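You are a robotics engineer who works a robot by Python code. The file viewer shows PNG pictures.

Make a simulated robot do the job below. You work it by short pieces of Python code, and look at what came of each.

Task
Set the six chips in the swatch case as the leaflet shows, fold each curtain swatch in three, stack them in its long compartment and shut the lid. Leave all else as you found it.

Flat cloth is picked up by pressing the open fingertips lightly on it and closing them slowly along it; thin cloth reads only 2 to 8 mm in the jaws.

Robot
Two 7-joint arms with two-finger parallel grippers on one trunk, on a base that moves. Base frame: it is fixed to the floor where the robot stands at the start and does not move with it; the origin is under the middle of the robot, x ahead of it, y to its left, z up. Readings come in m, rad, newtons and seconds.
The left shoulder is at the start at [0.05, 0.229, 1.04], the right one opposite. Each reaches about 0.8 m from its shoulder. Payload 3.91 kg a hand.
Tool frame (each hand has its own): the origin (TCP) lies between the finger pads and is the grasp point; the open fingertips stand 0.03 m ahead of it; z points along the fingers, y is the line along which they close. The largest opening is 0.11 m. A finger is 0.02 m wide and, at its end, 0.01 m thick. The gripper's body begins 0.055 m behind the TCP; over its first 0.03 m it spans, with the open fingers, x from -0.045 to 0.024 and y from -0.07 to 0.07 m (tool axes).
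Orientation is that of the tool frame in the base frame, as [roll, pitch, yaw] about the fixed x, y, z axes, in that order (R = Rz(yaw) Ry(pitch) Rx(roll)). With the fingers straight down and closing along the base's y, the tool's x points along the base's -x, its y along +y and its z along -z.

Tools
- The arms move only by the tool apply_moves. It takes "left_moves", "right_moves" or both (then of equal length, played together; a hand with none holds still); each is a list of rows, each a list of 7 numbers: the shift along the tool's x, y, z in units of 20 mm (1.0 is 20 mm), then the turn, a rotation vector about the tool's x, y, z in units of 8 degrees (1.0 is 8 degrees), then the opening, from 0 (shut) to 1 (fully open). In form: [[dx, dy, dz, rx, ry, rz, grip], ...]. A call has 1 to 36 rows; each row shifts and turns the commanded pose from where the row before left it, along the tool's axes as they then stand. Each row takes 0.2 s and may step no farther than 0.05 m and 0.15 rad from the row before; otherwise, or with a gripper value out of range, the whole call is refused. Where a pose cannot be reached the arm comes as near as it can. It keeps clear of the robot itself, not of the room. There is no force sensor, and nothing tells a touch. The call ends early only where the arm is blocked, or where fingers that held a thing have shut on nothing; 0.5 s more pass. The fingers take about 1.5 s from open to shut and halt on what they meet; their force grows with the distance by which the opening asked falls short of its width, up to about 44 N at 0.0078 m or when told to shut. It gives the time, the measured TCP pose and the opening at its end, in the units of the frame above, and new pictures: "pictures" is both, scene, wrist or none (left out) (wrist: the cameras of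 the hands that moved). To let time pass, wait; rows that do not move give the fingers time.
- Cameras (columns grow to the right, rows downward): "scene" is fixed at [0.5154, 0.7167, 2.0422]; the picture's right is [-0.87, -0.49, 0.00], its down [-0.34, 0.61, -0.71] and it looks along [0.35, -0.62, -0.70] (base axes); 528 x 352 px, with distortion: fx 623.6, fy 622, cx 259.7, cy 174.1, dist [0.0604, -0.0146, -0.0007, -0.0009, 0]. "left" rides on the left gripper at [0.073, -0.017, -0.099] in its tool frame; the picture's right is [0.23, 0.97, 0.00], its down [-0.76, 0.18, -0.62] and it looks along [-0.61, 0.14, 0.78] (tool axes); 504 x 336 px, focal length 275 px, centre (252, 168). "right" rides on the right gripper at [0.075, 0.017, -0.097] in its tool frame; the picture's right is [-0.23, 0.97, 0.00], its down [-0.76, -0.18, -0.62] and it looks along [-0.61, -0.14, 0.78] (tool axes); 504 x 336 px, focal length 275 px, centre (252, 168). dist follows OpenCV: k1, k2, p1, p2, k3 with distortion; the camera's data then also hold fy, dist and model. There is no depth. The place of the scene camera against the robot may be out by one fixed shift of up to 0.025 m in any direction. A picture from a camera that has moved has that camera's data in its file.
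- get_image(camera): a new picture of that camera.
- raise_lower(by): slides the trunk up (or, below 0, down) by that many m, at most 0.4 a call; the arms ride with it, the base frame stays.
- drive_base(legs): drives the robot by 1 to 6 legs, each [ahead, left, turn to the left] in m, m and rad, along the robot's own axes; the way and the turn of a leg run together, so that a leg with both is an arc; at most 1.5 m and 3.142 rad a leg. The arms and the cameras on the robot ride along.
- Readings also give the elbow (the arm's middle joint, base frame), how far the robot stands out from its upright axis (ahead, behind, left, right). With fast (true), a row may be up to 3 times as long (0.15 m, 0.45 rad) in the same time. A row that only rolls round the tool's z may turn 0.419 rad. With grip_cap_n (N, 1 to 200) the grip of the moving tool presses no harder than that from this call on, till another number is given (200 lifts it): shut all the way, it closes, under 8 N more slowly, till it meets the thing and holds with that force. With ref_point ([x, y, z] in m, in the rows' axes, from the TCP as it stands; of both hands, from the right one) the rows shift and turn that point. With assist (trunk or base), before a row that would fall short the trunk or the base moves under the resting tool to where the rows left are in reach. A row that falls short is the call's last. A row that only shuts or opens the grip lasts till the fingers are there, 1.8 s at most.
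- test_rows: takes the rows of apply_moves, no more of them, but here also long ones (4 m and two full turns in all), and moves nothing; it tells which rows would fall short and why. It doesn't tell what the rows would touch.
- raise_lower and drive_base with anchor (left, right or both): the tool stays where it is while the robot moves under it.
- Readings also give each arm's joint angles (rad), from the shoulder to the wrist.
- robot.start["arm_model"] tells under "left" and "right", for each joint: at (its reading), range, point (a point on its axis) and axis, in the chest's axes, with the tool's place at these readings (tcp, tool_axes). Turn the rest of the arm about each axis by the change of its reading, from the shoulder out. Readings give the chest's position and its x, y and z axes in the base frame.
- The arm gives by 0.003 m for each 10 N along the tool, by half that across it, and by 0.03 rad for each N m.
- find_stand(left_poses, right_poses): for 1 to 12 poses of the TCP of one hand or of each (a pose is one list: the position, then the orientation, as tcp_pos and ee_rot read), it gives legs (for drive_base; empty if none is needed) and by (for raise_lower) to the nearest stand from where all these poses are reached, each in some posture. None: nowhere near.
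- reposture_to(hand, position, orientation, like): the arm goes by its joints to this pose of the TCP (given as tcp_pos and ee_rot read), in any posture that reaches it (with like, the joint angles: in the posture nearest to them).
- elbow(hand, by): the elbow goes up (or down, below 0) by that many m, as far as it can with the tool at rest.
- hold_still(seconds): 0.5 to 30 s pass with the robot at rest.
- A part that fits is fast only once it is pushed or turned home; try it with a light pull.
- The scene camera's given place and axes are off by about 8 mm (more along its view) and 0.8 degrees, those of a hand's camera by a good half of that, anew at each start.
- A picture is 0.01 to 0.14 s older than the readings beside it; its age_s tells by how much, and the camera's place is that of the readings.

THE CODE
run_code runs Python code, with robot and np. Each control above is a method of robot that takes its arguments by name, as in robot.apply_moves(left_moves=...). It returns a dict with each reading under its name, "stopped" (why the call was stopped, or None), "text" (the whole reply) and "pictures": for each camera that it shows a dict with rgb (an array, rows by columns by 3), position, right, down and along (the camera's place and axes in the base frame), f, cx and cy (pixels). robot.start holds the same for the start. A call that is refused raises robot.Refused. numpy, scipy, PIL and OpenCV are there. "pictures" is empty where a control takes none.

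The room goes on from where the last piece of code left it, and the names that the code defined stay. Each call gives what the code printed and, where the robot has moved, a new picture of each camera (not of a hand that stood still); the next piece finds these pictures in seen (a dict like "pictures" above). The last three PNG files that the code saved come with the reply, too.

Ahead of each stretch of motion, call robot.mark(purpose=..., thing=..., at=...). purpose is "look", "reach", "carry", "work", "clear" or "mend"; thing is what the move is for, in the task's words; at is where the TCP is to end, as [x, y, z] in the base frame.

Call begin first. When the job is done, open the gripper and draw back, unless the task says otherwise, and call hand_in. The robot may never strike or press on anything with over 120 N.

Request:
begin()

```text
The code runs in /workdir/runs/start0.
time_s: 0.0
left_tcp_pos: [0.4151, 0.0104, 1.2264]
left_ee_rot: [-3.138, 0.0, 3.14]
left_grip_width: 0.1102
left_joint angles: [2.676, -0.07, -2.283, 0.89, -0.314, 1.868, -2.421]
left_elbow: [0.2, 0.192, 1.3099]
right_tcp_pos: [0.3264, -0.2534, 1.2289]
right_ee_rot: [-3.136, -0.004, -3.134]
right_grip_width: 0.1102
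right_joint angles: [-0.148, 2.494, 0.815, 1.518, -0.592, 1.96, -2.517]
right_elbow: [0.101, -0.404, 1.291]
trunk travel left (down, up): [-0.26, 0.243]
robot x, y, heading: [-0.0019, -0.0003, 0.002]
stands out: [0.46, 0.3, 0.3, 0.48]
chest position: [0.0003, 0.0, 1.0404]
chest axes: [[1.0, 0.0, 0.0], [0.0, 1.0, 0.0], [0.0, 0.0, 1.0]]
at 0 s; pictures: scene, right, left
```

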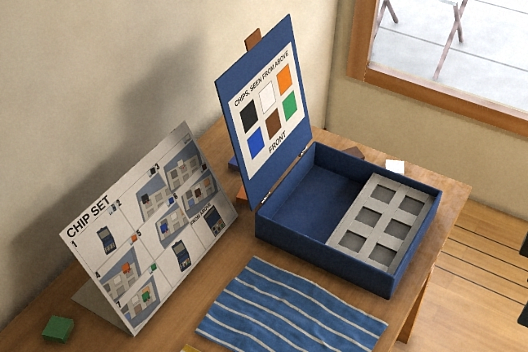

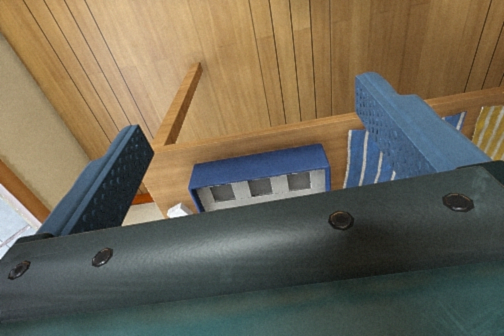

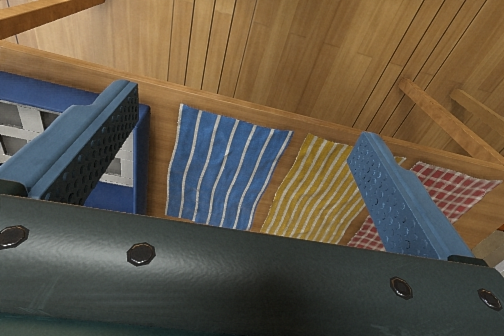

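```python
import os, json
from PIL import Image
print(robot.start.keys())
for k,v in robot.start.items():
    if k not in ('pictures','text'): print(k, v)
for c,p in robot.start['pictures'].items():
    print(c, {k:v for k,v in p.items() if k!='rgb'})
print(os.listdir('.'))
im=Image.fromarray(robot.start['pictures']['scene']['rgb']); im.resize((1584,1056),Image.LANCZOS).save('s.png')
im.crop((50,110,250,345)).resize((1200,1410),Image.BICUBIC).save('leaf.png')
```

```text
dict_keys(['stopped', 'text', 'time_s', 'left_tcp_pos', 'left_ee_rot', 'left_grip_width', 'left_joint angles', 'left_elbow', 'right_tcp_pos', 'right_ee_rot', 'right_grip_width', 'right_joint angles', 'right_elbow', 'trunk travel left (down, up)', 'robot x, y, heading', 'stands out', 'chest position', 'chest axes', 'pictures', 'arm_model'])
stopped None
time_s 0.0
left_tcp_pos [0.4151, 0.0104, 1.2264]
left_ee_rot [-3.138, 0.0, 3.14]
left_grip_width 0.1102
left_joint angles [2.676, -0.07, -2.283, 0.89, -0.314, 1.868, -2.421]
left_elbow [0.2, 0.192, 1.3099]
right_tcp_pos [0.3264, -0.2534, 1.2289]
right_ee_rot [-3.136, -0.004, -3.134]
right_grip_width 0.1102
right_joint angles [-0.148, 2.494, 0.815, 1.518, -0.592, 1.96, -2.517]
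right_elbow [0.101, -0.404, 1.291]
trunk travel left (down, up) [-0.26, 0.243]
robot x, y, heading [-0.0019, -0.0003, 0.002]
stands out [0.46, 0.3, 0.3, 0.48]
chest position [0.0003, 0.0, 1.0404]
chest axes [[1.0, 0.0, 0.0], [0.0, 1.0, 0.0], [0.0, 0.0, 1.0]]
arm_model {'left': {'at': [2.67594, -0.06999, -2.28289, 0.89082, -0.31486, 1.86785, -2.42042], 'range': [[-1.15192, 2.96706], [-0.40143, 2.56563], [-2.56563, 2.56563], [0.03491, 2.51327], [-2.86234, 2.86234], [-2.00713, 2.00713], [-3.00197, 3.00197]], 'point': [[0.05, 0.1646, 0.0], [0.05, 0.229, 0.0], [0.0917, 0.2225, 0.0829], [0.2001, 0.1922, 0.2695], [0.2688, 0.14, 0.316], [0.4151, 0.0112, 0.3763], [0.4151, 0.011, 0.3213]], 'axis': [[0.0, -1.0, 0.0], [-0.8935, 0.0, 0.449], [-0.4479, 0.07, -0.8913], [0.6969, 0.6518, -0.2991], [-0.7171, 0.6312, -0.2954], [0.6615, 0.75, -0.0034], [0.0001, 0.0043, 1.0]], 'slides': [False, False, False, False, False, False, False], 'tcp': [0.4151, 0.0104, 0.1863], 'tool_axes': [[-1.0, 0.0016, 0.0001], [0.0016, 1.0, -0.0043], [-0.0001, -0.0043, -1.0]]}, 'right': {'at': [-0.14835, 2.49373, 0.81594, 1.51913, -0.59236, 1.95966, -2.51676], 'range': [[-1.15192, 2.96706], [-0.40143, 2.56563], [-2.56563, 2.56563], [0.03491, 2.51327], [-2.86234, 2.86234], [-2.00713, 2.00713], [-3.00197, 3.00197]], 'point': [[0.05, -0.1646, 0.0], [0.05, -0.229, 0.0], [0.061, -0.2851, 0.0733], [0.1014, -0.4045, 0.2511], [0.1748, -0.3644, 0.3024], [0.3273, -0.2525, 0.3787], [0.3271, -0.2527, 0.3237]], 'axis': [[0.0, -1.0, 0.0], [-0.989, 0.0, 0.1478], [0.1179, -0.6035, 0.7886], [-0.6592, 0.5463, 0.5167], [0.7478, 0.5488, 0.3737], [-0.5912, 0.8065, -0.0015], [-0.0039, -0.0047, -1.0]], 'slides': [False, False, False, False, False, False, False], 'tcp': [0.3266, -0.2534, 0.1887], 'tool_axes': [[-1.0, -0.0078, 0.0039],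 [-0.0078, 1.0, -0.0046], [-0.0039, -0.0047, -1.0]]}}
scene {'position': array([0.5154, 0.7167, 2.0422]), 'right': array([-0.8734, -0.4869,  0.    ]), 'down': array([-0.3429,  0.615 , -0.7101]), 'along': array([ 0.3458, -0.6202, -0.7041]), 'f': 623.6, 'cx': 259.7, 'cy': 174.1, 'fy': 622.0, 'dist': array([ 0.0604, -0.0146, -0.0007, -0.0009,  0.    ]), 'model': 'radial', 'age_s': 0.069}
right {'position': array([ 0.2506, -0.2355,  1.3259]), 'right': array([ 0.2202,  0.9755, -0.0052]), 'down': array([ 0.7654, -0.1694,  0.6208]), 'along': array([ 0.6047, -0.1406, -0.7839]), 'f': 275.4, 'cx': 252.0, 'cy': 168.0, 'age_s': 0.048}
left {'position': array([ 0.342 , -0.0067,  1.3245]), 'right': array([-0.2254,  0.9743, -0.0038]), 'down': array([0.7622, 0.1787, 0.6222]), 'along': array([ 0.6069,  0.1373, -0.7828]), 'f': 275.4, 'cx': 252.0, 'cy': 168.0, 'age_s': 0.044}
['now.json', '.link', '.new', '.mark', '.shown', 'printed.txt', 'pics']
at 0 s; pictures: s.png, leaf.png
```

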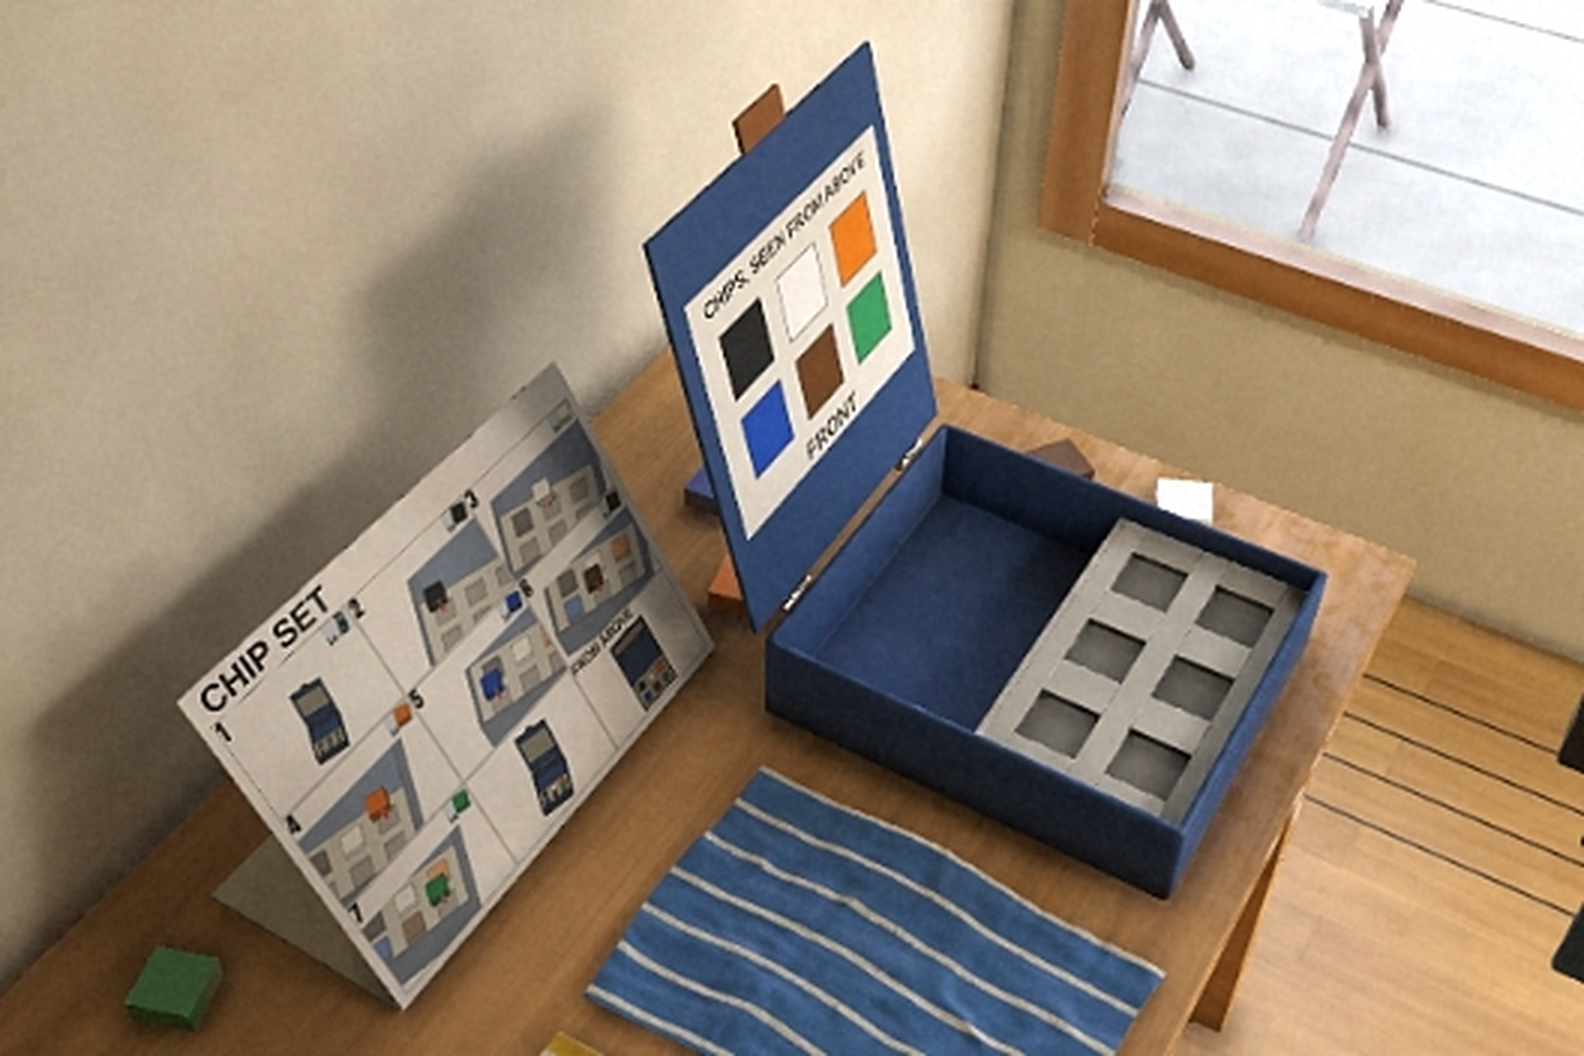

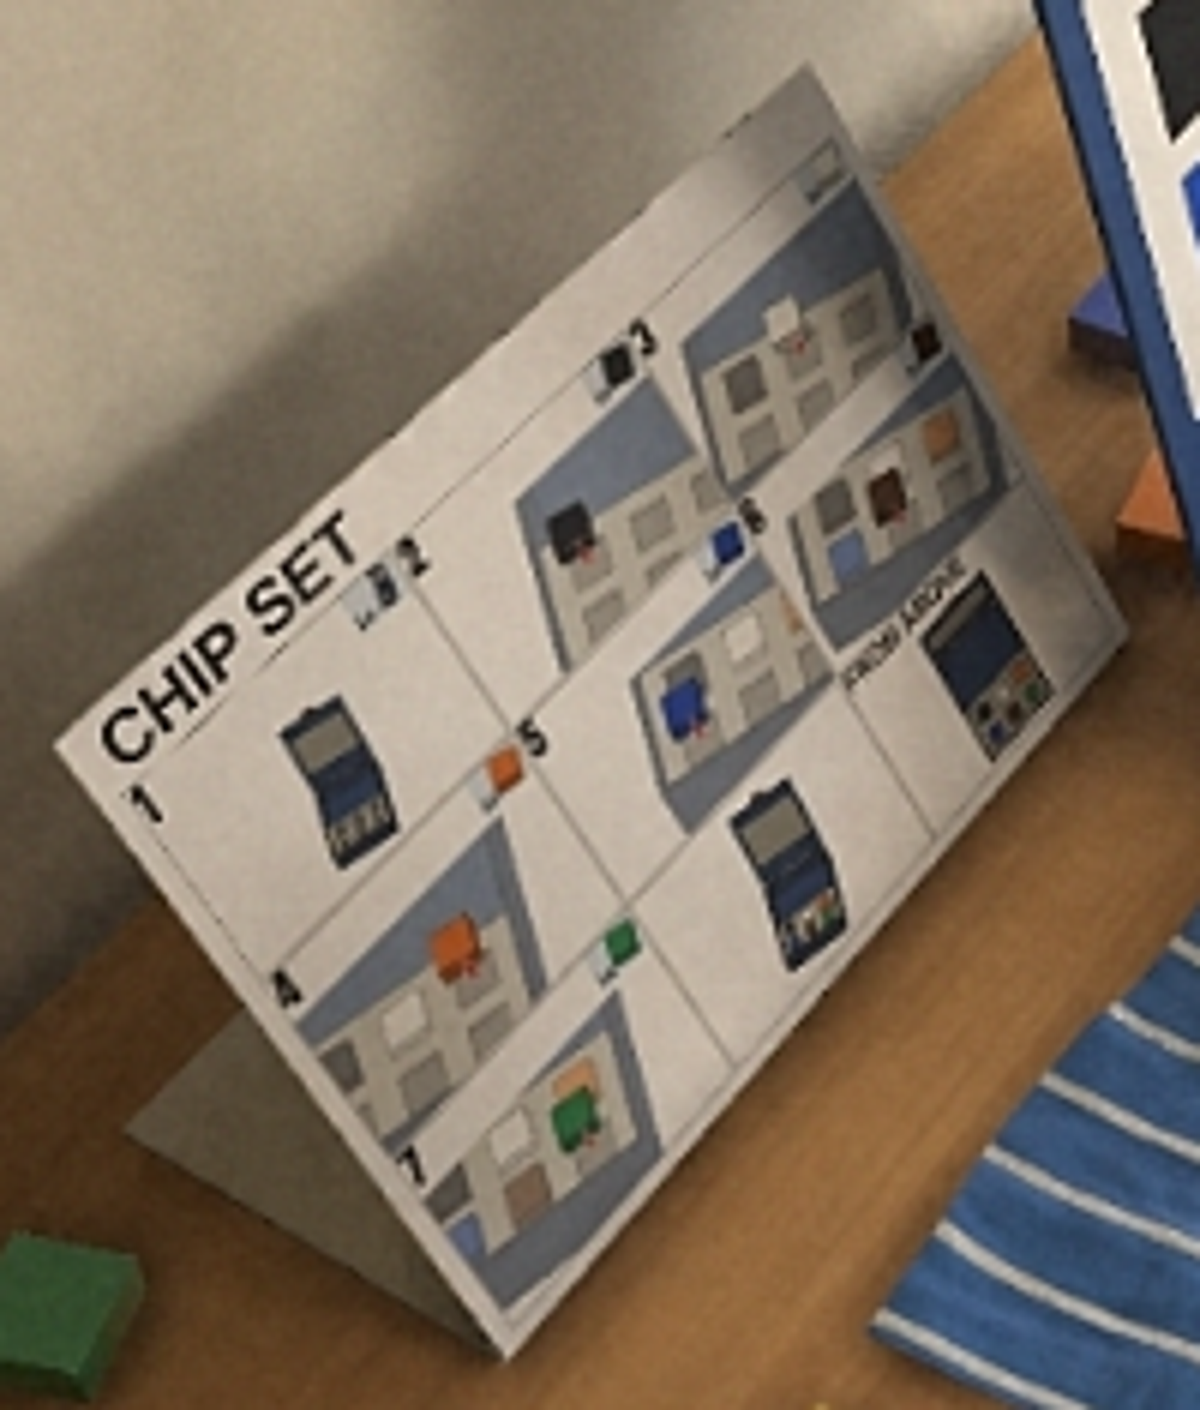

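```python
import cv2
from scipy.spatial.transform import Rotation as Rot
from PIL import ImageDraw
np.set_printoptions(precision=4,suppress=True)
def camR(p): return np.stack([p['right'],p['down'],p['along']],1)
def ray(p,uv):
    u,v=uv
    if p.get('dist') is not None:
        K=np.array([[p['f'],0,p['cx']],[0,p.get('fy',p['f']),p['cy']],[0,0,1]])
        x,y=cv2.undistortPoints(np.array([[[u,v]]],float),K,np.array(p['dist'],float))[0,0]
    else: x,y=(u-p['cx'])/p['f'],(v-p['cy'])/p['f']
    d=camR(p)@np.array([x,y,1.]); return np.array(p['position']),d/np.linalg.norm(d)
def onz(p,uv,z):
    o,d=ray(p,uv); return o+d*(z-o[2])/d[2]
def proj(p,X):
    X=np.atleast_2d(X); c=(X-p['position'])@camR(p)
    x,y=c[:,0]/c[:,2],c[:,1]/c[:,2]
    if p.get('dist') is not None:
        k1,k2,p1,p2,k3=p['dist']; r2=x*x+y*y; s=1+k1*r2+k2*r2**2+k3*r2**3
        x,y=x*s+2*p1*x*y+p2*(r2+2*x*x), y*s+p1*(r2+2*y*y)+2*p2*x*y
    return np.stack([x*p['f']+p['cx'],y*p.get('fy',p['f'])+p['cy']],1)
def tri(obs):
    A=np.zeros((3,3));b=np.zeros(3);rs=[]
    for p,uv in obs:
        o,d=ray(p,uv);M=np.eye(3)-np.outer(d,d);A+=M;b+=M@o;rs.append((o,M))
    X=np.linalg.solve(A,b); return X,[round(float(np.linalg.norm(M@(X-o))),4) for o,M in rs]
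def zoom(p,box=None,s=3,name='z.png',grid=True,pts=None,gain=1.0):
    rgb=p['rgb']
    if gain!=1: rgb=(255*(rgb/255.)**(1/gain)).astype(np.uint8)
    im=Image.fromarray(rgb)
    if box is None: box=(0,0,im.width,im.height)
    im=im.crop(box).resize(((box[2]-box[0])*s,(box[3]-box[1])*s),Image.BICUBIC)
    d=ImageDraw.Draw(im)
    if grid:
        st=50 if s<=3 else (20 if s<=6 else 10)
        for u in range((box[0]//st+1)*st,box[2],st):
            x=(u-box[0]+.5)*s; d.line([(x,0),(x,10)],fill=(255,0,0)); d.text((x+2,10),str(u),fill=(255,0,0))
            for v in range((box[1]//st+1)*st,box[3],st):
                y=(v-box[1]+.5)*s; d.line([(x-2,y),(x+2,y)],fill=(255,0,0)); d.line([(x,y-2),(x,y+2)],fill=(255,0,0))
        for v in range((box[1]//st+1)*st,box[3],st):
            y=(v-box[1]+.5)*s; d.line([(0,y),(10,y)],fill=(255,0,0)); d.text((12,y-5),str(v),fill=(255,0,0))
    if pts is not None:
        for u,v in pts:
            x=(u-box[0]+.5)*s;y=(v-box[1]+.5)*s; d.ellipse([x-3,y-3,x+3,y+3],outline=(0,255,0))
    im.save(name)
P0=robot.start['pictures']
zoom(P0['left'],name='l.png'); zoom(P0['right'],(130,100,390,240),6,name='r.png'); zoom(P0['scene'],(210,120,480,320),6,name='s.png')
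```

```text
at 0 s; pictures: l.png, r.png, s.png
```

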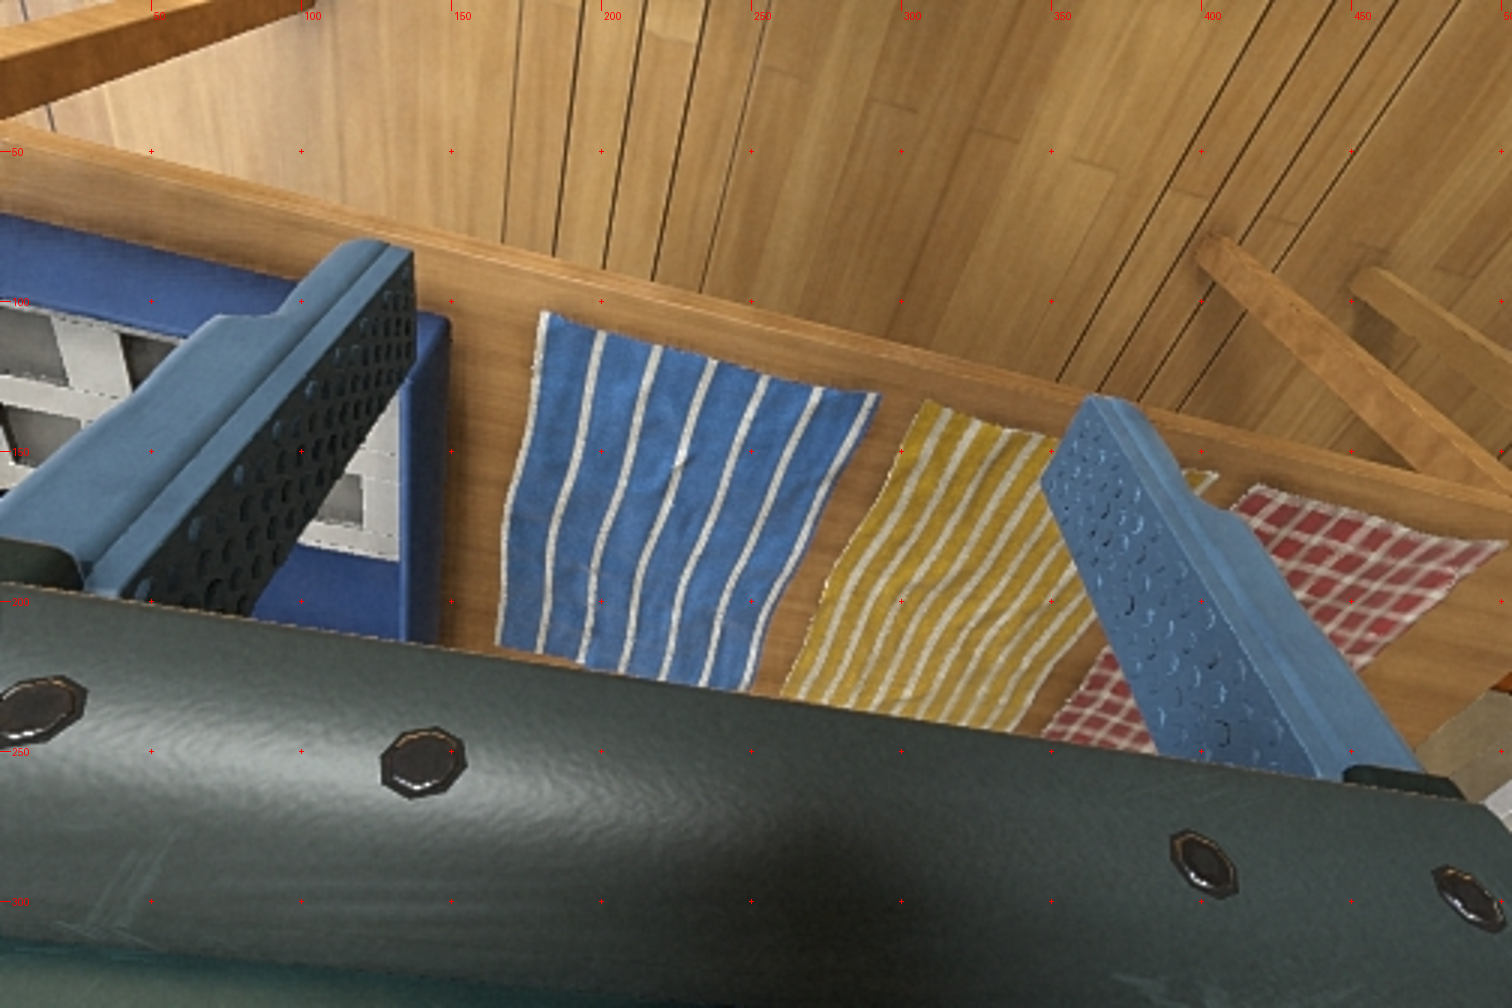

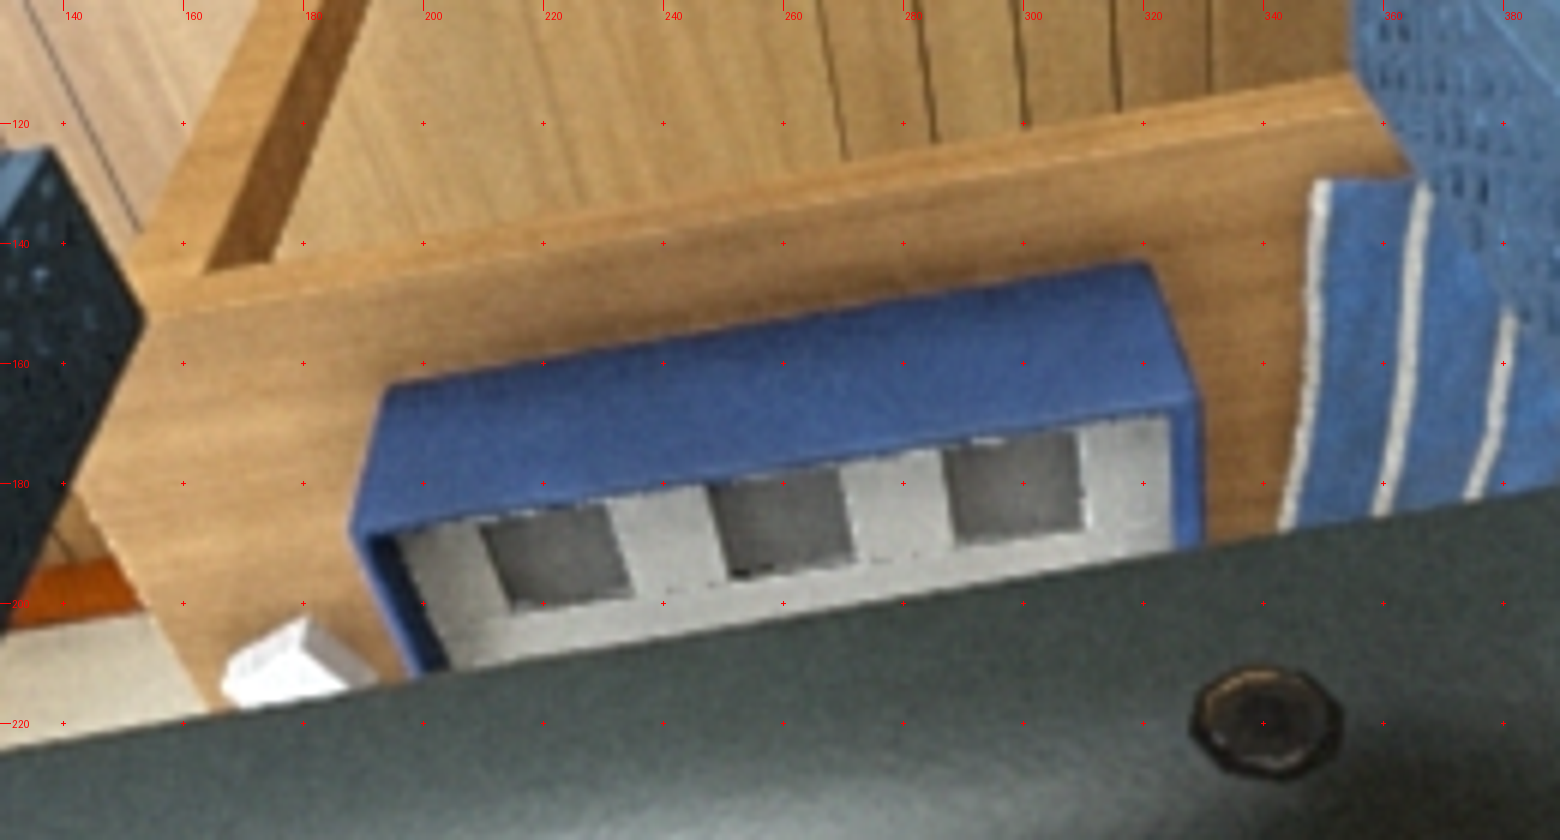

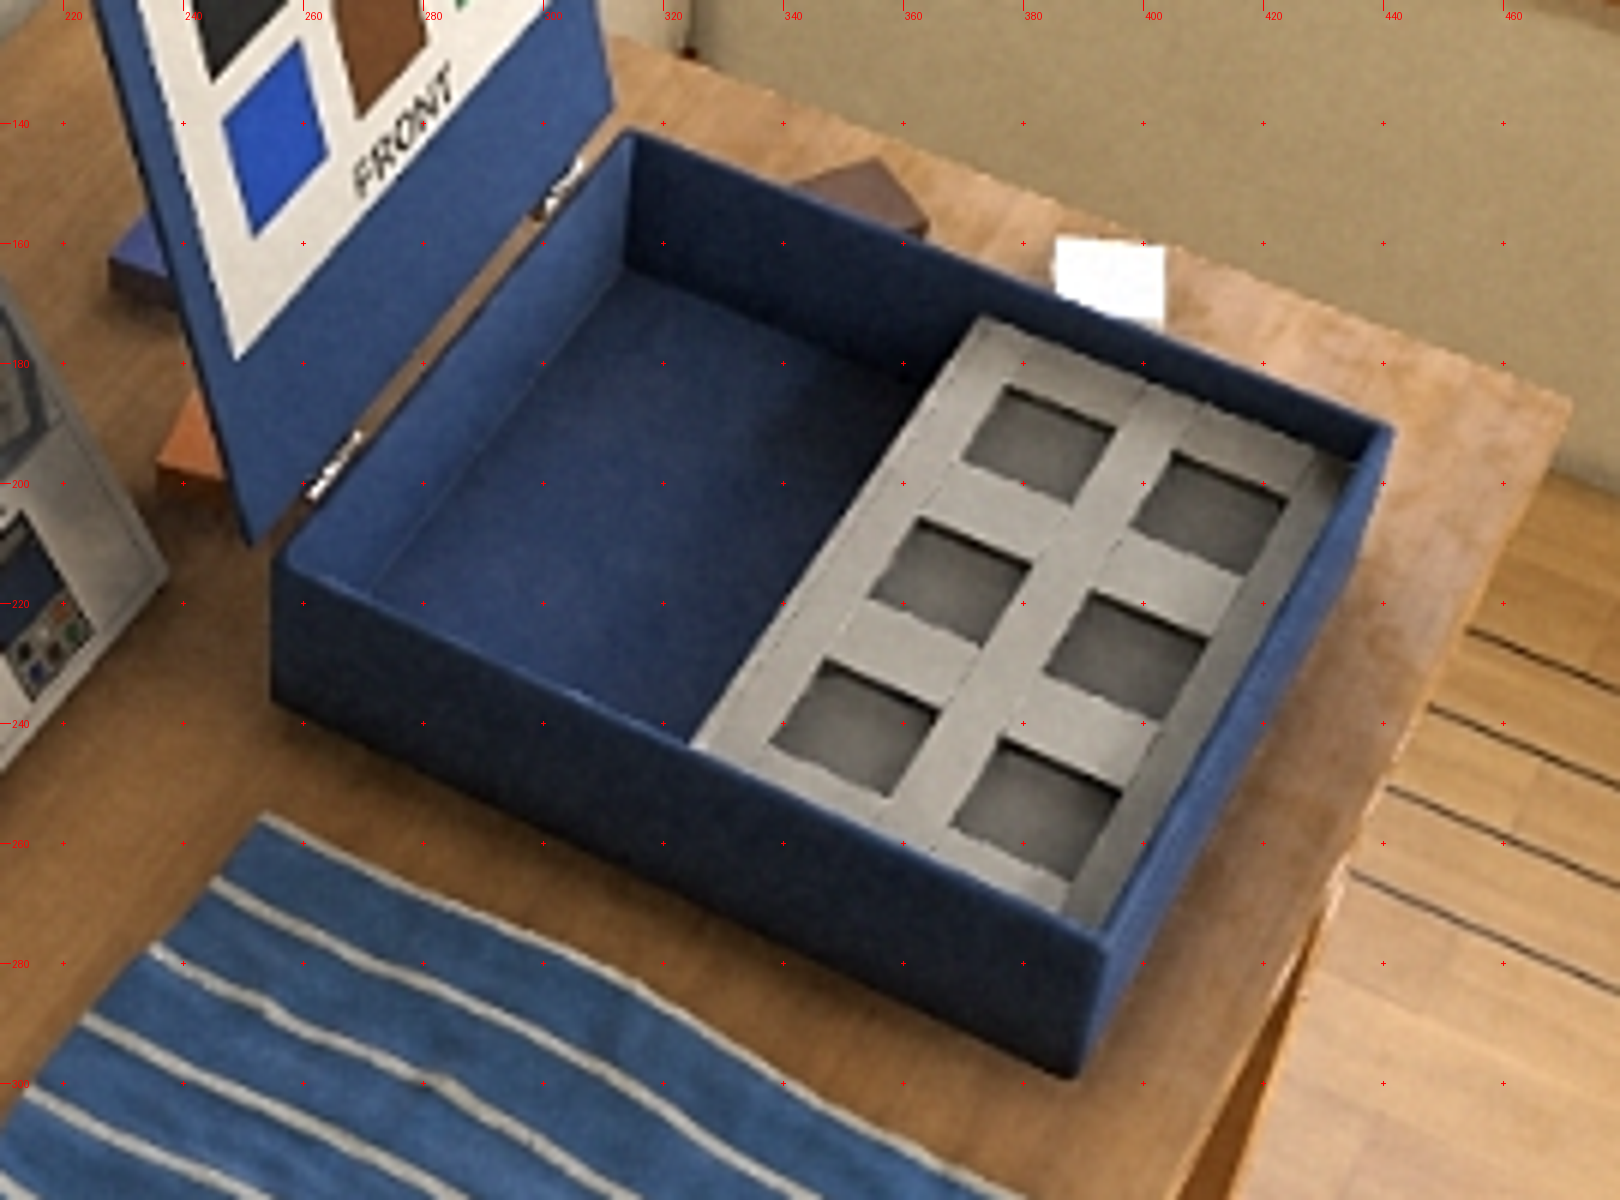

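```python
S,L,Rr=P0['scene'],P0['left'],P0['right']
print('blue near-right corner',tri([(S,(387.5,324)),(L,(180.5,103.3)),(Rr,(348.5,129.3))]), tri([(L,(180.5,103.3)),(Rr,(348.5,129.3))]))
print('case FL bottom',tri([(S,(389,299)),(L,(149,105)),(Rr,(320.5,143))]),tri([(L,(149,105)),(Rr,(320.5,143))]))
print('case FL top',tri([(S,(394,276)),(Rr,(329,165.5))]))
print('case FR top',tri([(S,(441.5,190.5)),(Rr,(188,187))]))
print('white chip',tri([(S,(403.5,160.5)),(Rr,(166.5,213))]))
```

```text
blue near-right corner (array([ 0.6272, -0.0996,  0.778 ]), [0.0143, 0.0011, 0.0152]) (array([ 0.618 , -0.0962,  0.7814]), [0.0079, 0.0079])
case FL bottom (array([ 0.649 , -0.1654,  0.7775]), [0.014, 0.0008, 0.0135]) (array([ 0.6379, -0.161 ,  0.7837]), [0.0061, 0.0061])
case FL top (array([ 0.6506, -0.1647,  0.8663]), [0.0153, 0.0153])
case FR top (array([ 0.6449, -0.4861,  0.86  ]), [0.0127, 0.0127])
white chip (array([ 0.7865, -0.6223,  0.7883]), [0.0133, 0.0133])
at 0 s; pictures: none, as the robot has not moved
```

```python
zt=0.78
def show(name,p,uv,z): print(name, onz(p,uv,z))
for n,uv,z in [('case FLb',(389,299),zt),('case BLb',(255,236),zt),('case FLt',(394,276),zt+.08),('case BLt',(255,212),zt+.08),('case BRt',(314,141),zt+.08),('case FRt',(441.5,190.5),zt+.08),
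 ('green',(58,325),zt+.02),('orange',(240,195),zt+.02),('blue',(233,161),zt+.02),('brown',(354,152),zt+.02),('white',(394.5,166),zt+.02),
 ('table FR',(471,186),zt),('table front',(410,310),zt),('table back',(0,331),zt),('table back2',(220,118),zt),('leaflet BL',(134,336),zt),('leaflet BR',(238,215),zt),('leaflet back',(71,298),zt),
 ('blue c1',(254,255.5),zt),('blue c2',(195,331),zt),('blue c3',(387.5,324),zt),('yellow',(186,345),zt)]:
    show(n,S,uv,z)
print()
for n,uv in [('blue nr',(180.5,103.3)),('blue nl',(293,131)),('blue fr',(165,214.5)),('blue ~fl',(249,229)),('y nr',(308,133)),('y nl',(406,157)),('r nr',(418,161)),('r nl',(502,180)),('tbl edge',(200,94)),('tbl edge',(480,164)),('tbl left',(490,235))]:
    show(n,L,uv,zt)
```

```text
case FLb [ 0.6598 -0.175   0.78  ]
case BLb [ 1.0339 -0.1881  0.78  ]
case FLt [ 0.663  -0.1833  0.86  ]
case BLt [ 1.0398 -0.1993  0.86  ]
case BRt [ 1.0264 -0.5169  0.86  ]
case FRt [ 0.6515 -0.5025  0.86  ]
green [1.2865 0.2674 0.8   ]
orange [ 1.1329 -0.2801  0.8   ]
blue [ 1.2191 -0.387   0.8   ]
brown [ 0.929  -0.5926  0.8   ]
white [ 0.8047 -0.5939  0.8   ]
table FR [ 0.5945 -0.6419  0.78  ]
table front [ 0.6063 -0.1703  0.78  ]
table back [1.4024 0.334  0.78  ]
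table back2 [ 1.3677 -0.5544  0.78  ]
leaflet BL [1.1295 0.1998 0.78  ]
leaflet BR [ 1.1099 -0.2295  0.78  ]
leaflet back [1.3227 0.1899 0.78  ]
blue c1 [ 1.0047 -0.1312  0.78  ]
blue c2 [1.0157 0.1226 0.78  ]
blue c3 [ 0.6387 -0.109   0.78  ]
yellow [1.0138 0.1619 0.78  ]

blue nr [ 0.6274 -0.0992  0.78  ]
blue nl [0.6378 0.1556 0.78  ]
blue fr [ 0.9913 -0.1196  0.78  ]
blue ~fl [0.999  0.1337 0.78  ]
y nr [0.635  0.1907 0.78  ]
y nl [0.6449 0.4472 0.78  ]
r nr [0.6491 0.4828 0.78  ]
r nl [0.6544 0.7317 0.78  ]
tbl edge [ 0.5971 -0.061   0.78  ]
tbl edge [0.6223 0.638  0.78  ]
tbl left [0.8546 0.8707 0.78  ]
at 0 s; pictures: none, as the robot has not moved
```

```python
def onplane(p,uv,n,c):
    o,d=ray(p,uv); n=np.array(n,float); return o+d*(c-n@o)/(n@d)
print('floor/wall',onz(S,(467,199),0),onz(S,(527,225),0),'corner',onz(S,(324,129),0))
print('lid TL',onplane(S,(215.5,81.5),[0,1,0],-0.203),'lid BL',onplane(S,(251,210),[0,1,0],-0.2))
print('lid TR',onplane(S,(289,13.5),[0,1,0],-0.52),'lid BR',onplane(S,(312,137.5),[0,1,0],-0.518))
print('tab',onplane(S,(245,40),[0,1,0],-0.335),onplane(S,(260,28),[0,1,0],-0.39))
print('leaflet TL',onplane(S,(59,234),[0,1,0],0.196),'TR',onplane(S,(184.5,120.5),[0,1,0],-0.233))
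zoom(S,(170,90,330,240),8,name='s.png',gain=1.3)
zoom(S,(400,150,528,352),5,name='s2.png',gain=1.3)
def pose(pos,rpy): return list(pos)+list(rpy)
for t in [(1.29,0.267,0.81),(1.13,-0.28,0.81),(1.22,-0.39,0.81),(0.93,-0.59,0.81),(0.72,-0.3,0.87),(1.0,0,0.81)]:
    for h in ('left','right'):
        r=robot.find_stand(**{h+'_poses':[pose(t,(np.pi,0,np.pi))]})
        print(t,h,r['text'][:200])
```

```text
floor/wall [ 0.6364 -1.393   0.    ] [ 0.3736 -1.3665  0.    ] corner [ 1.3935 -1.5203  0.    ]
lid TL [ 1.1382 -0.203   1.2292] lid BL [ 1.0518 -0.2     0.8603]
lid TR [ 1.1221 -0.52    1.237 ] lid BR [ 1.0339 -0.518   0.8692]
tab [ 1.1399 -0.335   1.2594] [ 1.1316 -0.39    1.2634]
leaflet TL [1.2751 0.196  1.0514] TR [ 1.2579 -0.233   1.0484]
(1.29, 0.267, 0.81) left legs: None
by: None
(1.29, 0.267, 0.81) right legs: None
by: None
(1.13, -0.28, 0.81) left legs: [[0.825, -0.9, 0.0]]
by: 0.0
(1.13, -0.28, 0.81) right legs: [[0.375, -0.15, 0.0], [0.0, 0.0, 1.047]]
by: 0.0
(1.22, -0.39, 0.81) left legs: [[0.9, -0.825, 0.0]]
by: 0.0
(1.22, -0.39, 0.81) right legs: [[0.9, -0.825, 0.0], [0.0, 0.0, 1.571]]
by: 0.0
(0.93, -0.59, 0.81) left legs: [[0.375, -0.3, 0.0], [0.0, 0.0, -1.047]]
by: 0.0
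(0.93, -0.59, 0.81) right legs: [[0.45, -0.15, 0.0]]
by: 0.0
(0.72, -0.3, 0.87) left legs: [[0.3, -0.225, 0.0]]
by: 0.0
(0.72, -0.3, 0.87) right legs: [[0.225, 0.0, 0.0]]
by: 0.0
(1.0, 0, 0.81) left legs: [[0.45, 0.0, 0.0], [0.0, 0.0, -0.262]]
by: 0.0
(1.0, 0, 0.81) right legs: [[0.375, 0.075, 0.0], [0.0, 0.0, 0.524]]
by: 0.0
at 0 s; pictures: scene, s.png, s2.png
```

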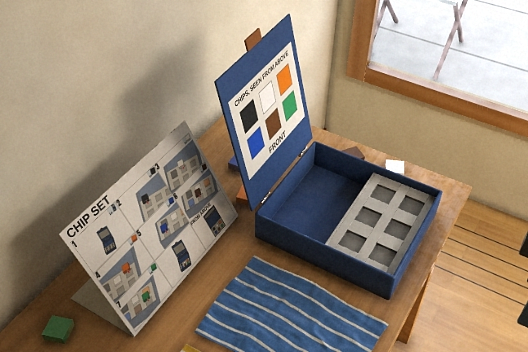

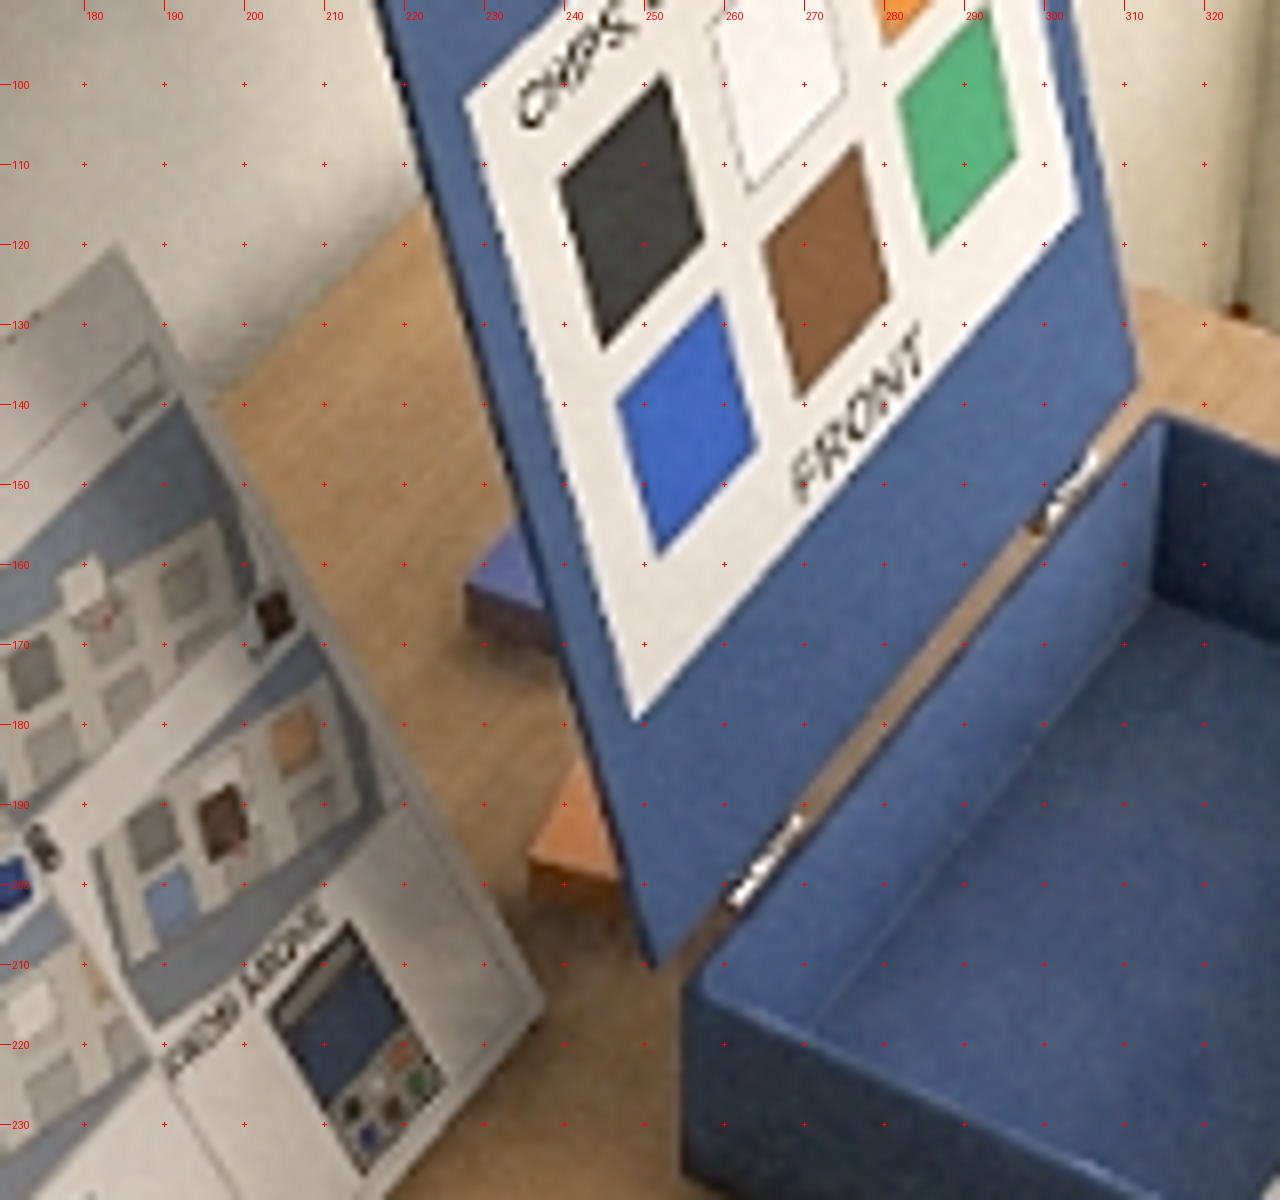

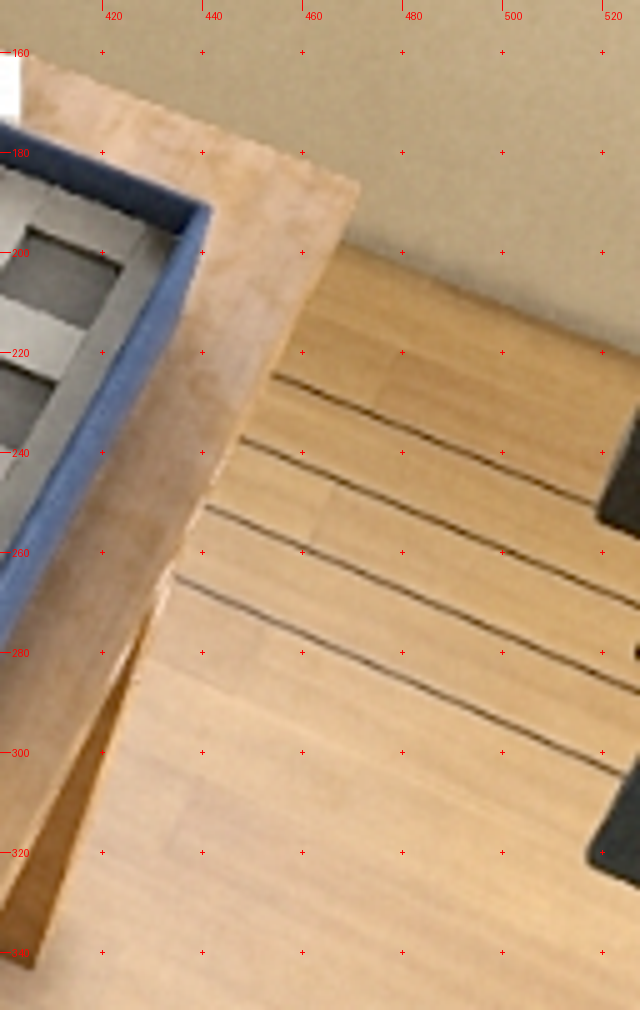

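```python
AM=robot.start['arm_model']
def fk(hand,q,full=False):
    m=AM[hand]; R=np.eye(3); t=np.zeros(3); pts=[];axs=[]
    for i in range(7):
        a=np.array(m['axis'][i]);a=a/np.linalg.norm(a);p=np.array(m['point'][i])
        pts.append(R@p+t);axs.append(R@a)
        Ri=Rot.from_rotvec(a*(q[i]-m['at'][i])).as_matrix()
        t=R@(p-Ri@p)+t; R=R@Ri
    tcp=R@np.array(m['tcp'])+t; Rt=R@np.array(m['tool_axes']).T
    return (tcp,Rt,np.array(pts),np.array(axs)) if full else (tcp,Rt)
for h in ('left','right'):
    print(h,fk(h,np.zeros(7),True))
def RY(yaw,tilt=0,side=0):
    # fingers down; yaw about vertical (0: camera on the -x side looking +x); tilt: fingers lean forward
    return Rot.from_euler('z',yaw).as_matrix()@Rot.from_euler('y',-tilt).as_matrix()@Rot.from_euler('x',side).as_matrix()@np.diag([-1.,1,-1])
def P6(p,R): return [float(x) for x in p]+[float(x) for x in Rot.from_matrix(R).as_euler('xyz')]
for x in (1.0,1.05,1.1,1.15,1.2,1.25,1.3):
    for tilt in (0,0.6):
        r=robot.find_stand(left_poses=[P6((x,0.3,0.81),RY(0,tilt))]); print(x,tilt,r['text'].replace('\n',' '))
print(proj(S,[[0.415,0.065,1.2],[0.415,-0.045,1.2],[0.3,-0.3,0.3],[0.3,-0.3,0]]))
```

```text
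left (array([ 0.05  ,  0.2289, -0.8   ]), array([[-1.    , -0.    ,  0.0001],
       [-0.    ,  1.    , -0.0003],
       [-0.0001, -0.0003, -1.    ]]), array([[ 0.05  ,  0.1646,  0.    ],
       [ 0.05  ,  0.229 ,  0.    ],
       [ 0.05  ,  0.229 , -0.093 ],
       [ 0.07  ,  0.229 , -0.31  ],
       [ 0.05  ,  0.229 , -0.406 ],
       [ 0.05  ,  0.229 , -0.61  ],
       [ 0.05  ,  0.229 , -0.665 ]]), array([[ 0.    , -1.    ,  0.    ],
       [ 1.    ,  0.    , -0.    ],
       [ 0.    ,  0.0001,  1.    ],
       [ 0.    , -1.    ,  0.0001],
       [-0.0001,  0.0001,  1.    ],
       [ 0.    , -1.    ,  0.0002],
       [-0.0001,  0.0003,  1.    ]]))
right (array([ 0.0499, -0.2291, -0.8   ]), array([[-1.    , -0.0002,  0.0001],
       [-0.0002,  1.    ,  0.0001],
       [-0.0001,  0.0001, -1.    ]]), array([[ 0.05  , -0.1646,  0.    ],
       [ 0.05  , -0.229 ,  0.    ],
       [ 0.05  , -0.229 , -0.093 ],
       [ 0.07  , -0.229 , -0.31  ],
       [ 0.05  , -0.229 , -0.4061],
       [ 0.0499, -0.229 , -0.61  ],
       [ 0.0499, -0.229 , -0.665 ]]), array([[ 0.    , -1.    ,  0.    ],
       [-1.    ,  0.    , -0.    ],
       [ 0.0001,  0.    , -1.    ],
       [ 0.    , -1.    , -0.0001],
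       [ 0.    ,  0.0001, -1.    ],
       [ 0.0002, -1.    , -0.0001],
       [ 0.0001,  0.0001, -1.    ]]))
1.0 0 legs: [[0.45, 0.0, 0.0], [0.0, 0.0, -0.262]] by: 0.0
1.0 0.6 legs: [[0.375, 0.0, 0.0]] by: 0.0
1.05 0 legs: [[0.45, 0.075, 0.0], [0.0, 0.0, -0.262]] by: 0.0
1.05 0.6 legs: [[0.45, 0.0, 0.0]] by: 0.0
1.1 0 legs: [[0.375, 0.225, 0.0], [0.0, 0.0, -1.047]] by: 0.0
1.1 0.6 legs: [[0.45, 0.075, 0.0]] by: 0.0
1.15 0 legs: [[0.375, 0.225, 0.0], [0.0, 0.0, -1.047]] by: 0.0
1.15 0.6 legs: [[0.45, 0.075, 0.0], [0.0, 0.0, -0.262]] by: 0.0
1.2 0 legs: None by: None
1.2 0.6 legs: [[0.375, 0.225, 0.0], [0.0, 0.0, -1.047]] by: 0.0
1.25 0 legs: None by: None
1.25 0.6 legs: [[0.375, 0.225, 0.0], [0.0, 0.0, -1.047]] by: 0.0
1.3 0 legs: None by: None
1.3 0.6 legs: None by: None
[[525.2046 325.5628]
 [540.2767 274.1526]
 [502.1598 416.8829]
 [476.7218 458.9744]]
at 0 s; pictures: scene
```

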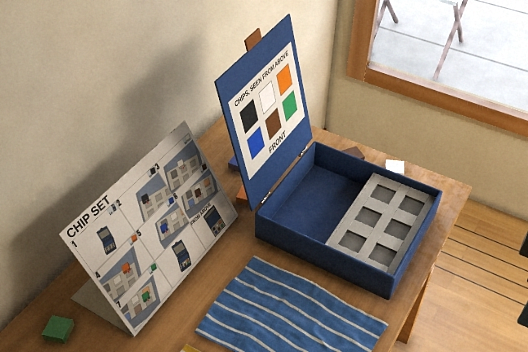

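```python
LOG=[]
ST=dict(robot.start)
def upd(r,verbose=True):
    global ST
    ST=r
    if verbose:
        print('t',r['time_s'],'stopped',r['stopped'],'base',r.get('robot x, y, heading'),'chest z',r['chest position'][2])
        for h in ('left','right'): print(' ',h,r[h+'_tcp_pos'],r[h+'_ee_rot'],r[h+'_grip_width'],'el',r[h+'_elbow'],'q',r[h+'_joint angles'])
    return r
def snap(c):
    p=robot.get_image(camera=c)['pictures'][c]; LOG.append((c,p)); return p
robot.mark(purpose='reach',thing='chips on the table',at=[0.765,0.01,1.226])
r=upd(robot.drive_base(legs=[[0.35,0,0]]))
print(r['text'])
L1=snap('left');R1=snap('right');S1=snap('scene')
zoom(L1,name='l.png');zoom(R1,name='r.png')
```

```text
t 2.5 stopped None base [0.3503, -0.0011, -0.009] chest z 1.0403
  left [0.7631, 0.0094, 1.2262] [-3.138, 0.0, 3.138] 0.1102 el [0.548, 0.192, 1.3099] q [2.676, -0.07, -2.283, 0.892, -0.314, 1.868, -2.421]
  right [0.6744, -0.254, 1.2286] [-3.136, -0.004, -3.134] 0.1102 el [0.4489, -0.4049, 1.2911] q [-0.148, 2.494, 0.815, 1.518, -0.592, 1.96, -2.517]
time_s: 2.5
left_tcp_pos: [0.7631, 0.0094, 1.2262]
left_ee_rot: [-3.138, 0.0, 3.138]
left_grip_width: 0.1102
left_joint angles: [2.676, -0.07, -2.283, 0.892, -0.314, 1.868, -2.421]
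left_elbow: [0.548, 0.192, 1.3099]
right_tcp_pos: [0.6744, -0.254, 1.2286]
right_ee_rot: [-3.136, -0.004, -3.134]
right_grip_width: 0.1102
right_joint angles: [-0.148, 2.494, 0.815, 1.518, -0.592, 1.96, -2.517]
right_elbow: [0.4489, -0.4049, 1.2911]
trunk travel left (down, up): [-0.26, 0.243]
robot x, y, heading: [0.3503, -0.0011, -0.009]
stands out: [0.46, 0.3, 0.3, 0.48]
chest position: [0.3484, 0.0, 1.0403]
chest axes: [[1.0, -0.0017, -0.0005], [0.0017, 1.0, 0.0], [0.0005, 0.0, 1.0]]
at 3 s; pictures: scene, right, left, l.png, r.png
```

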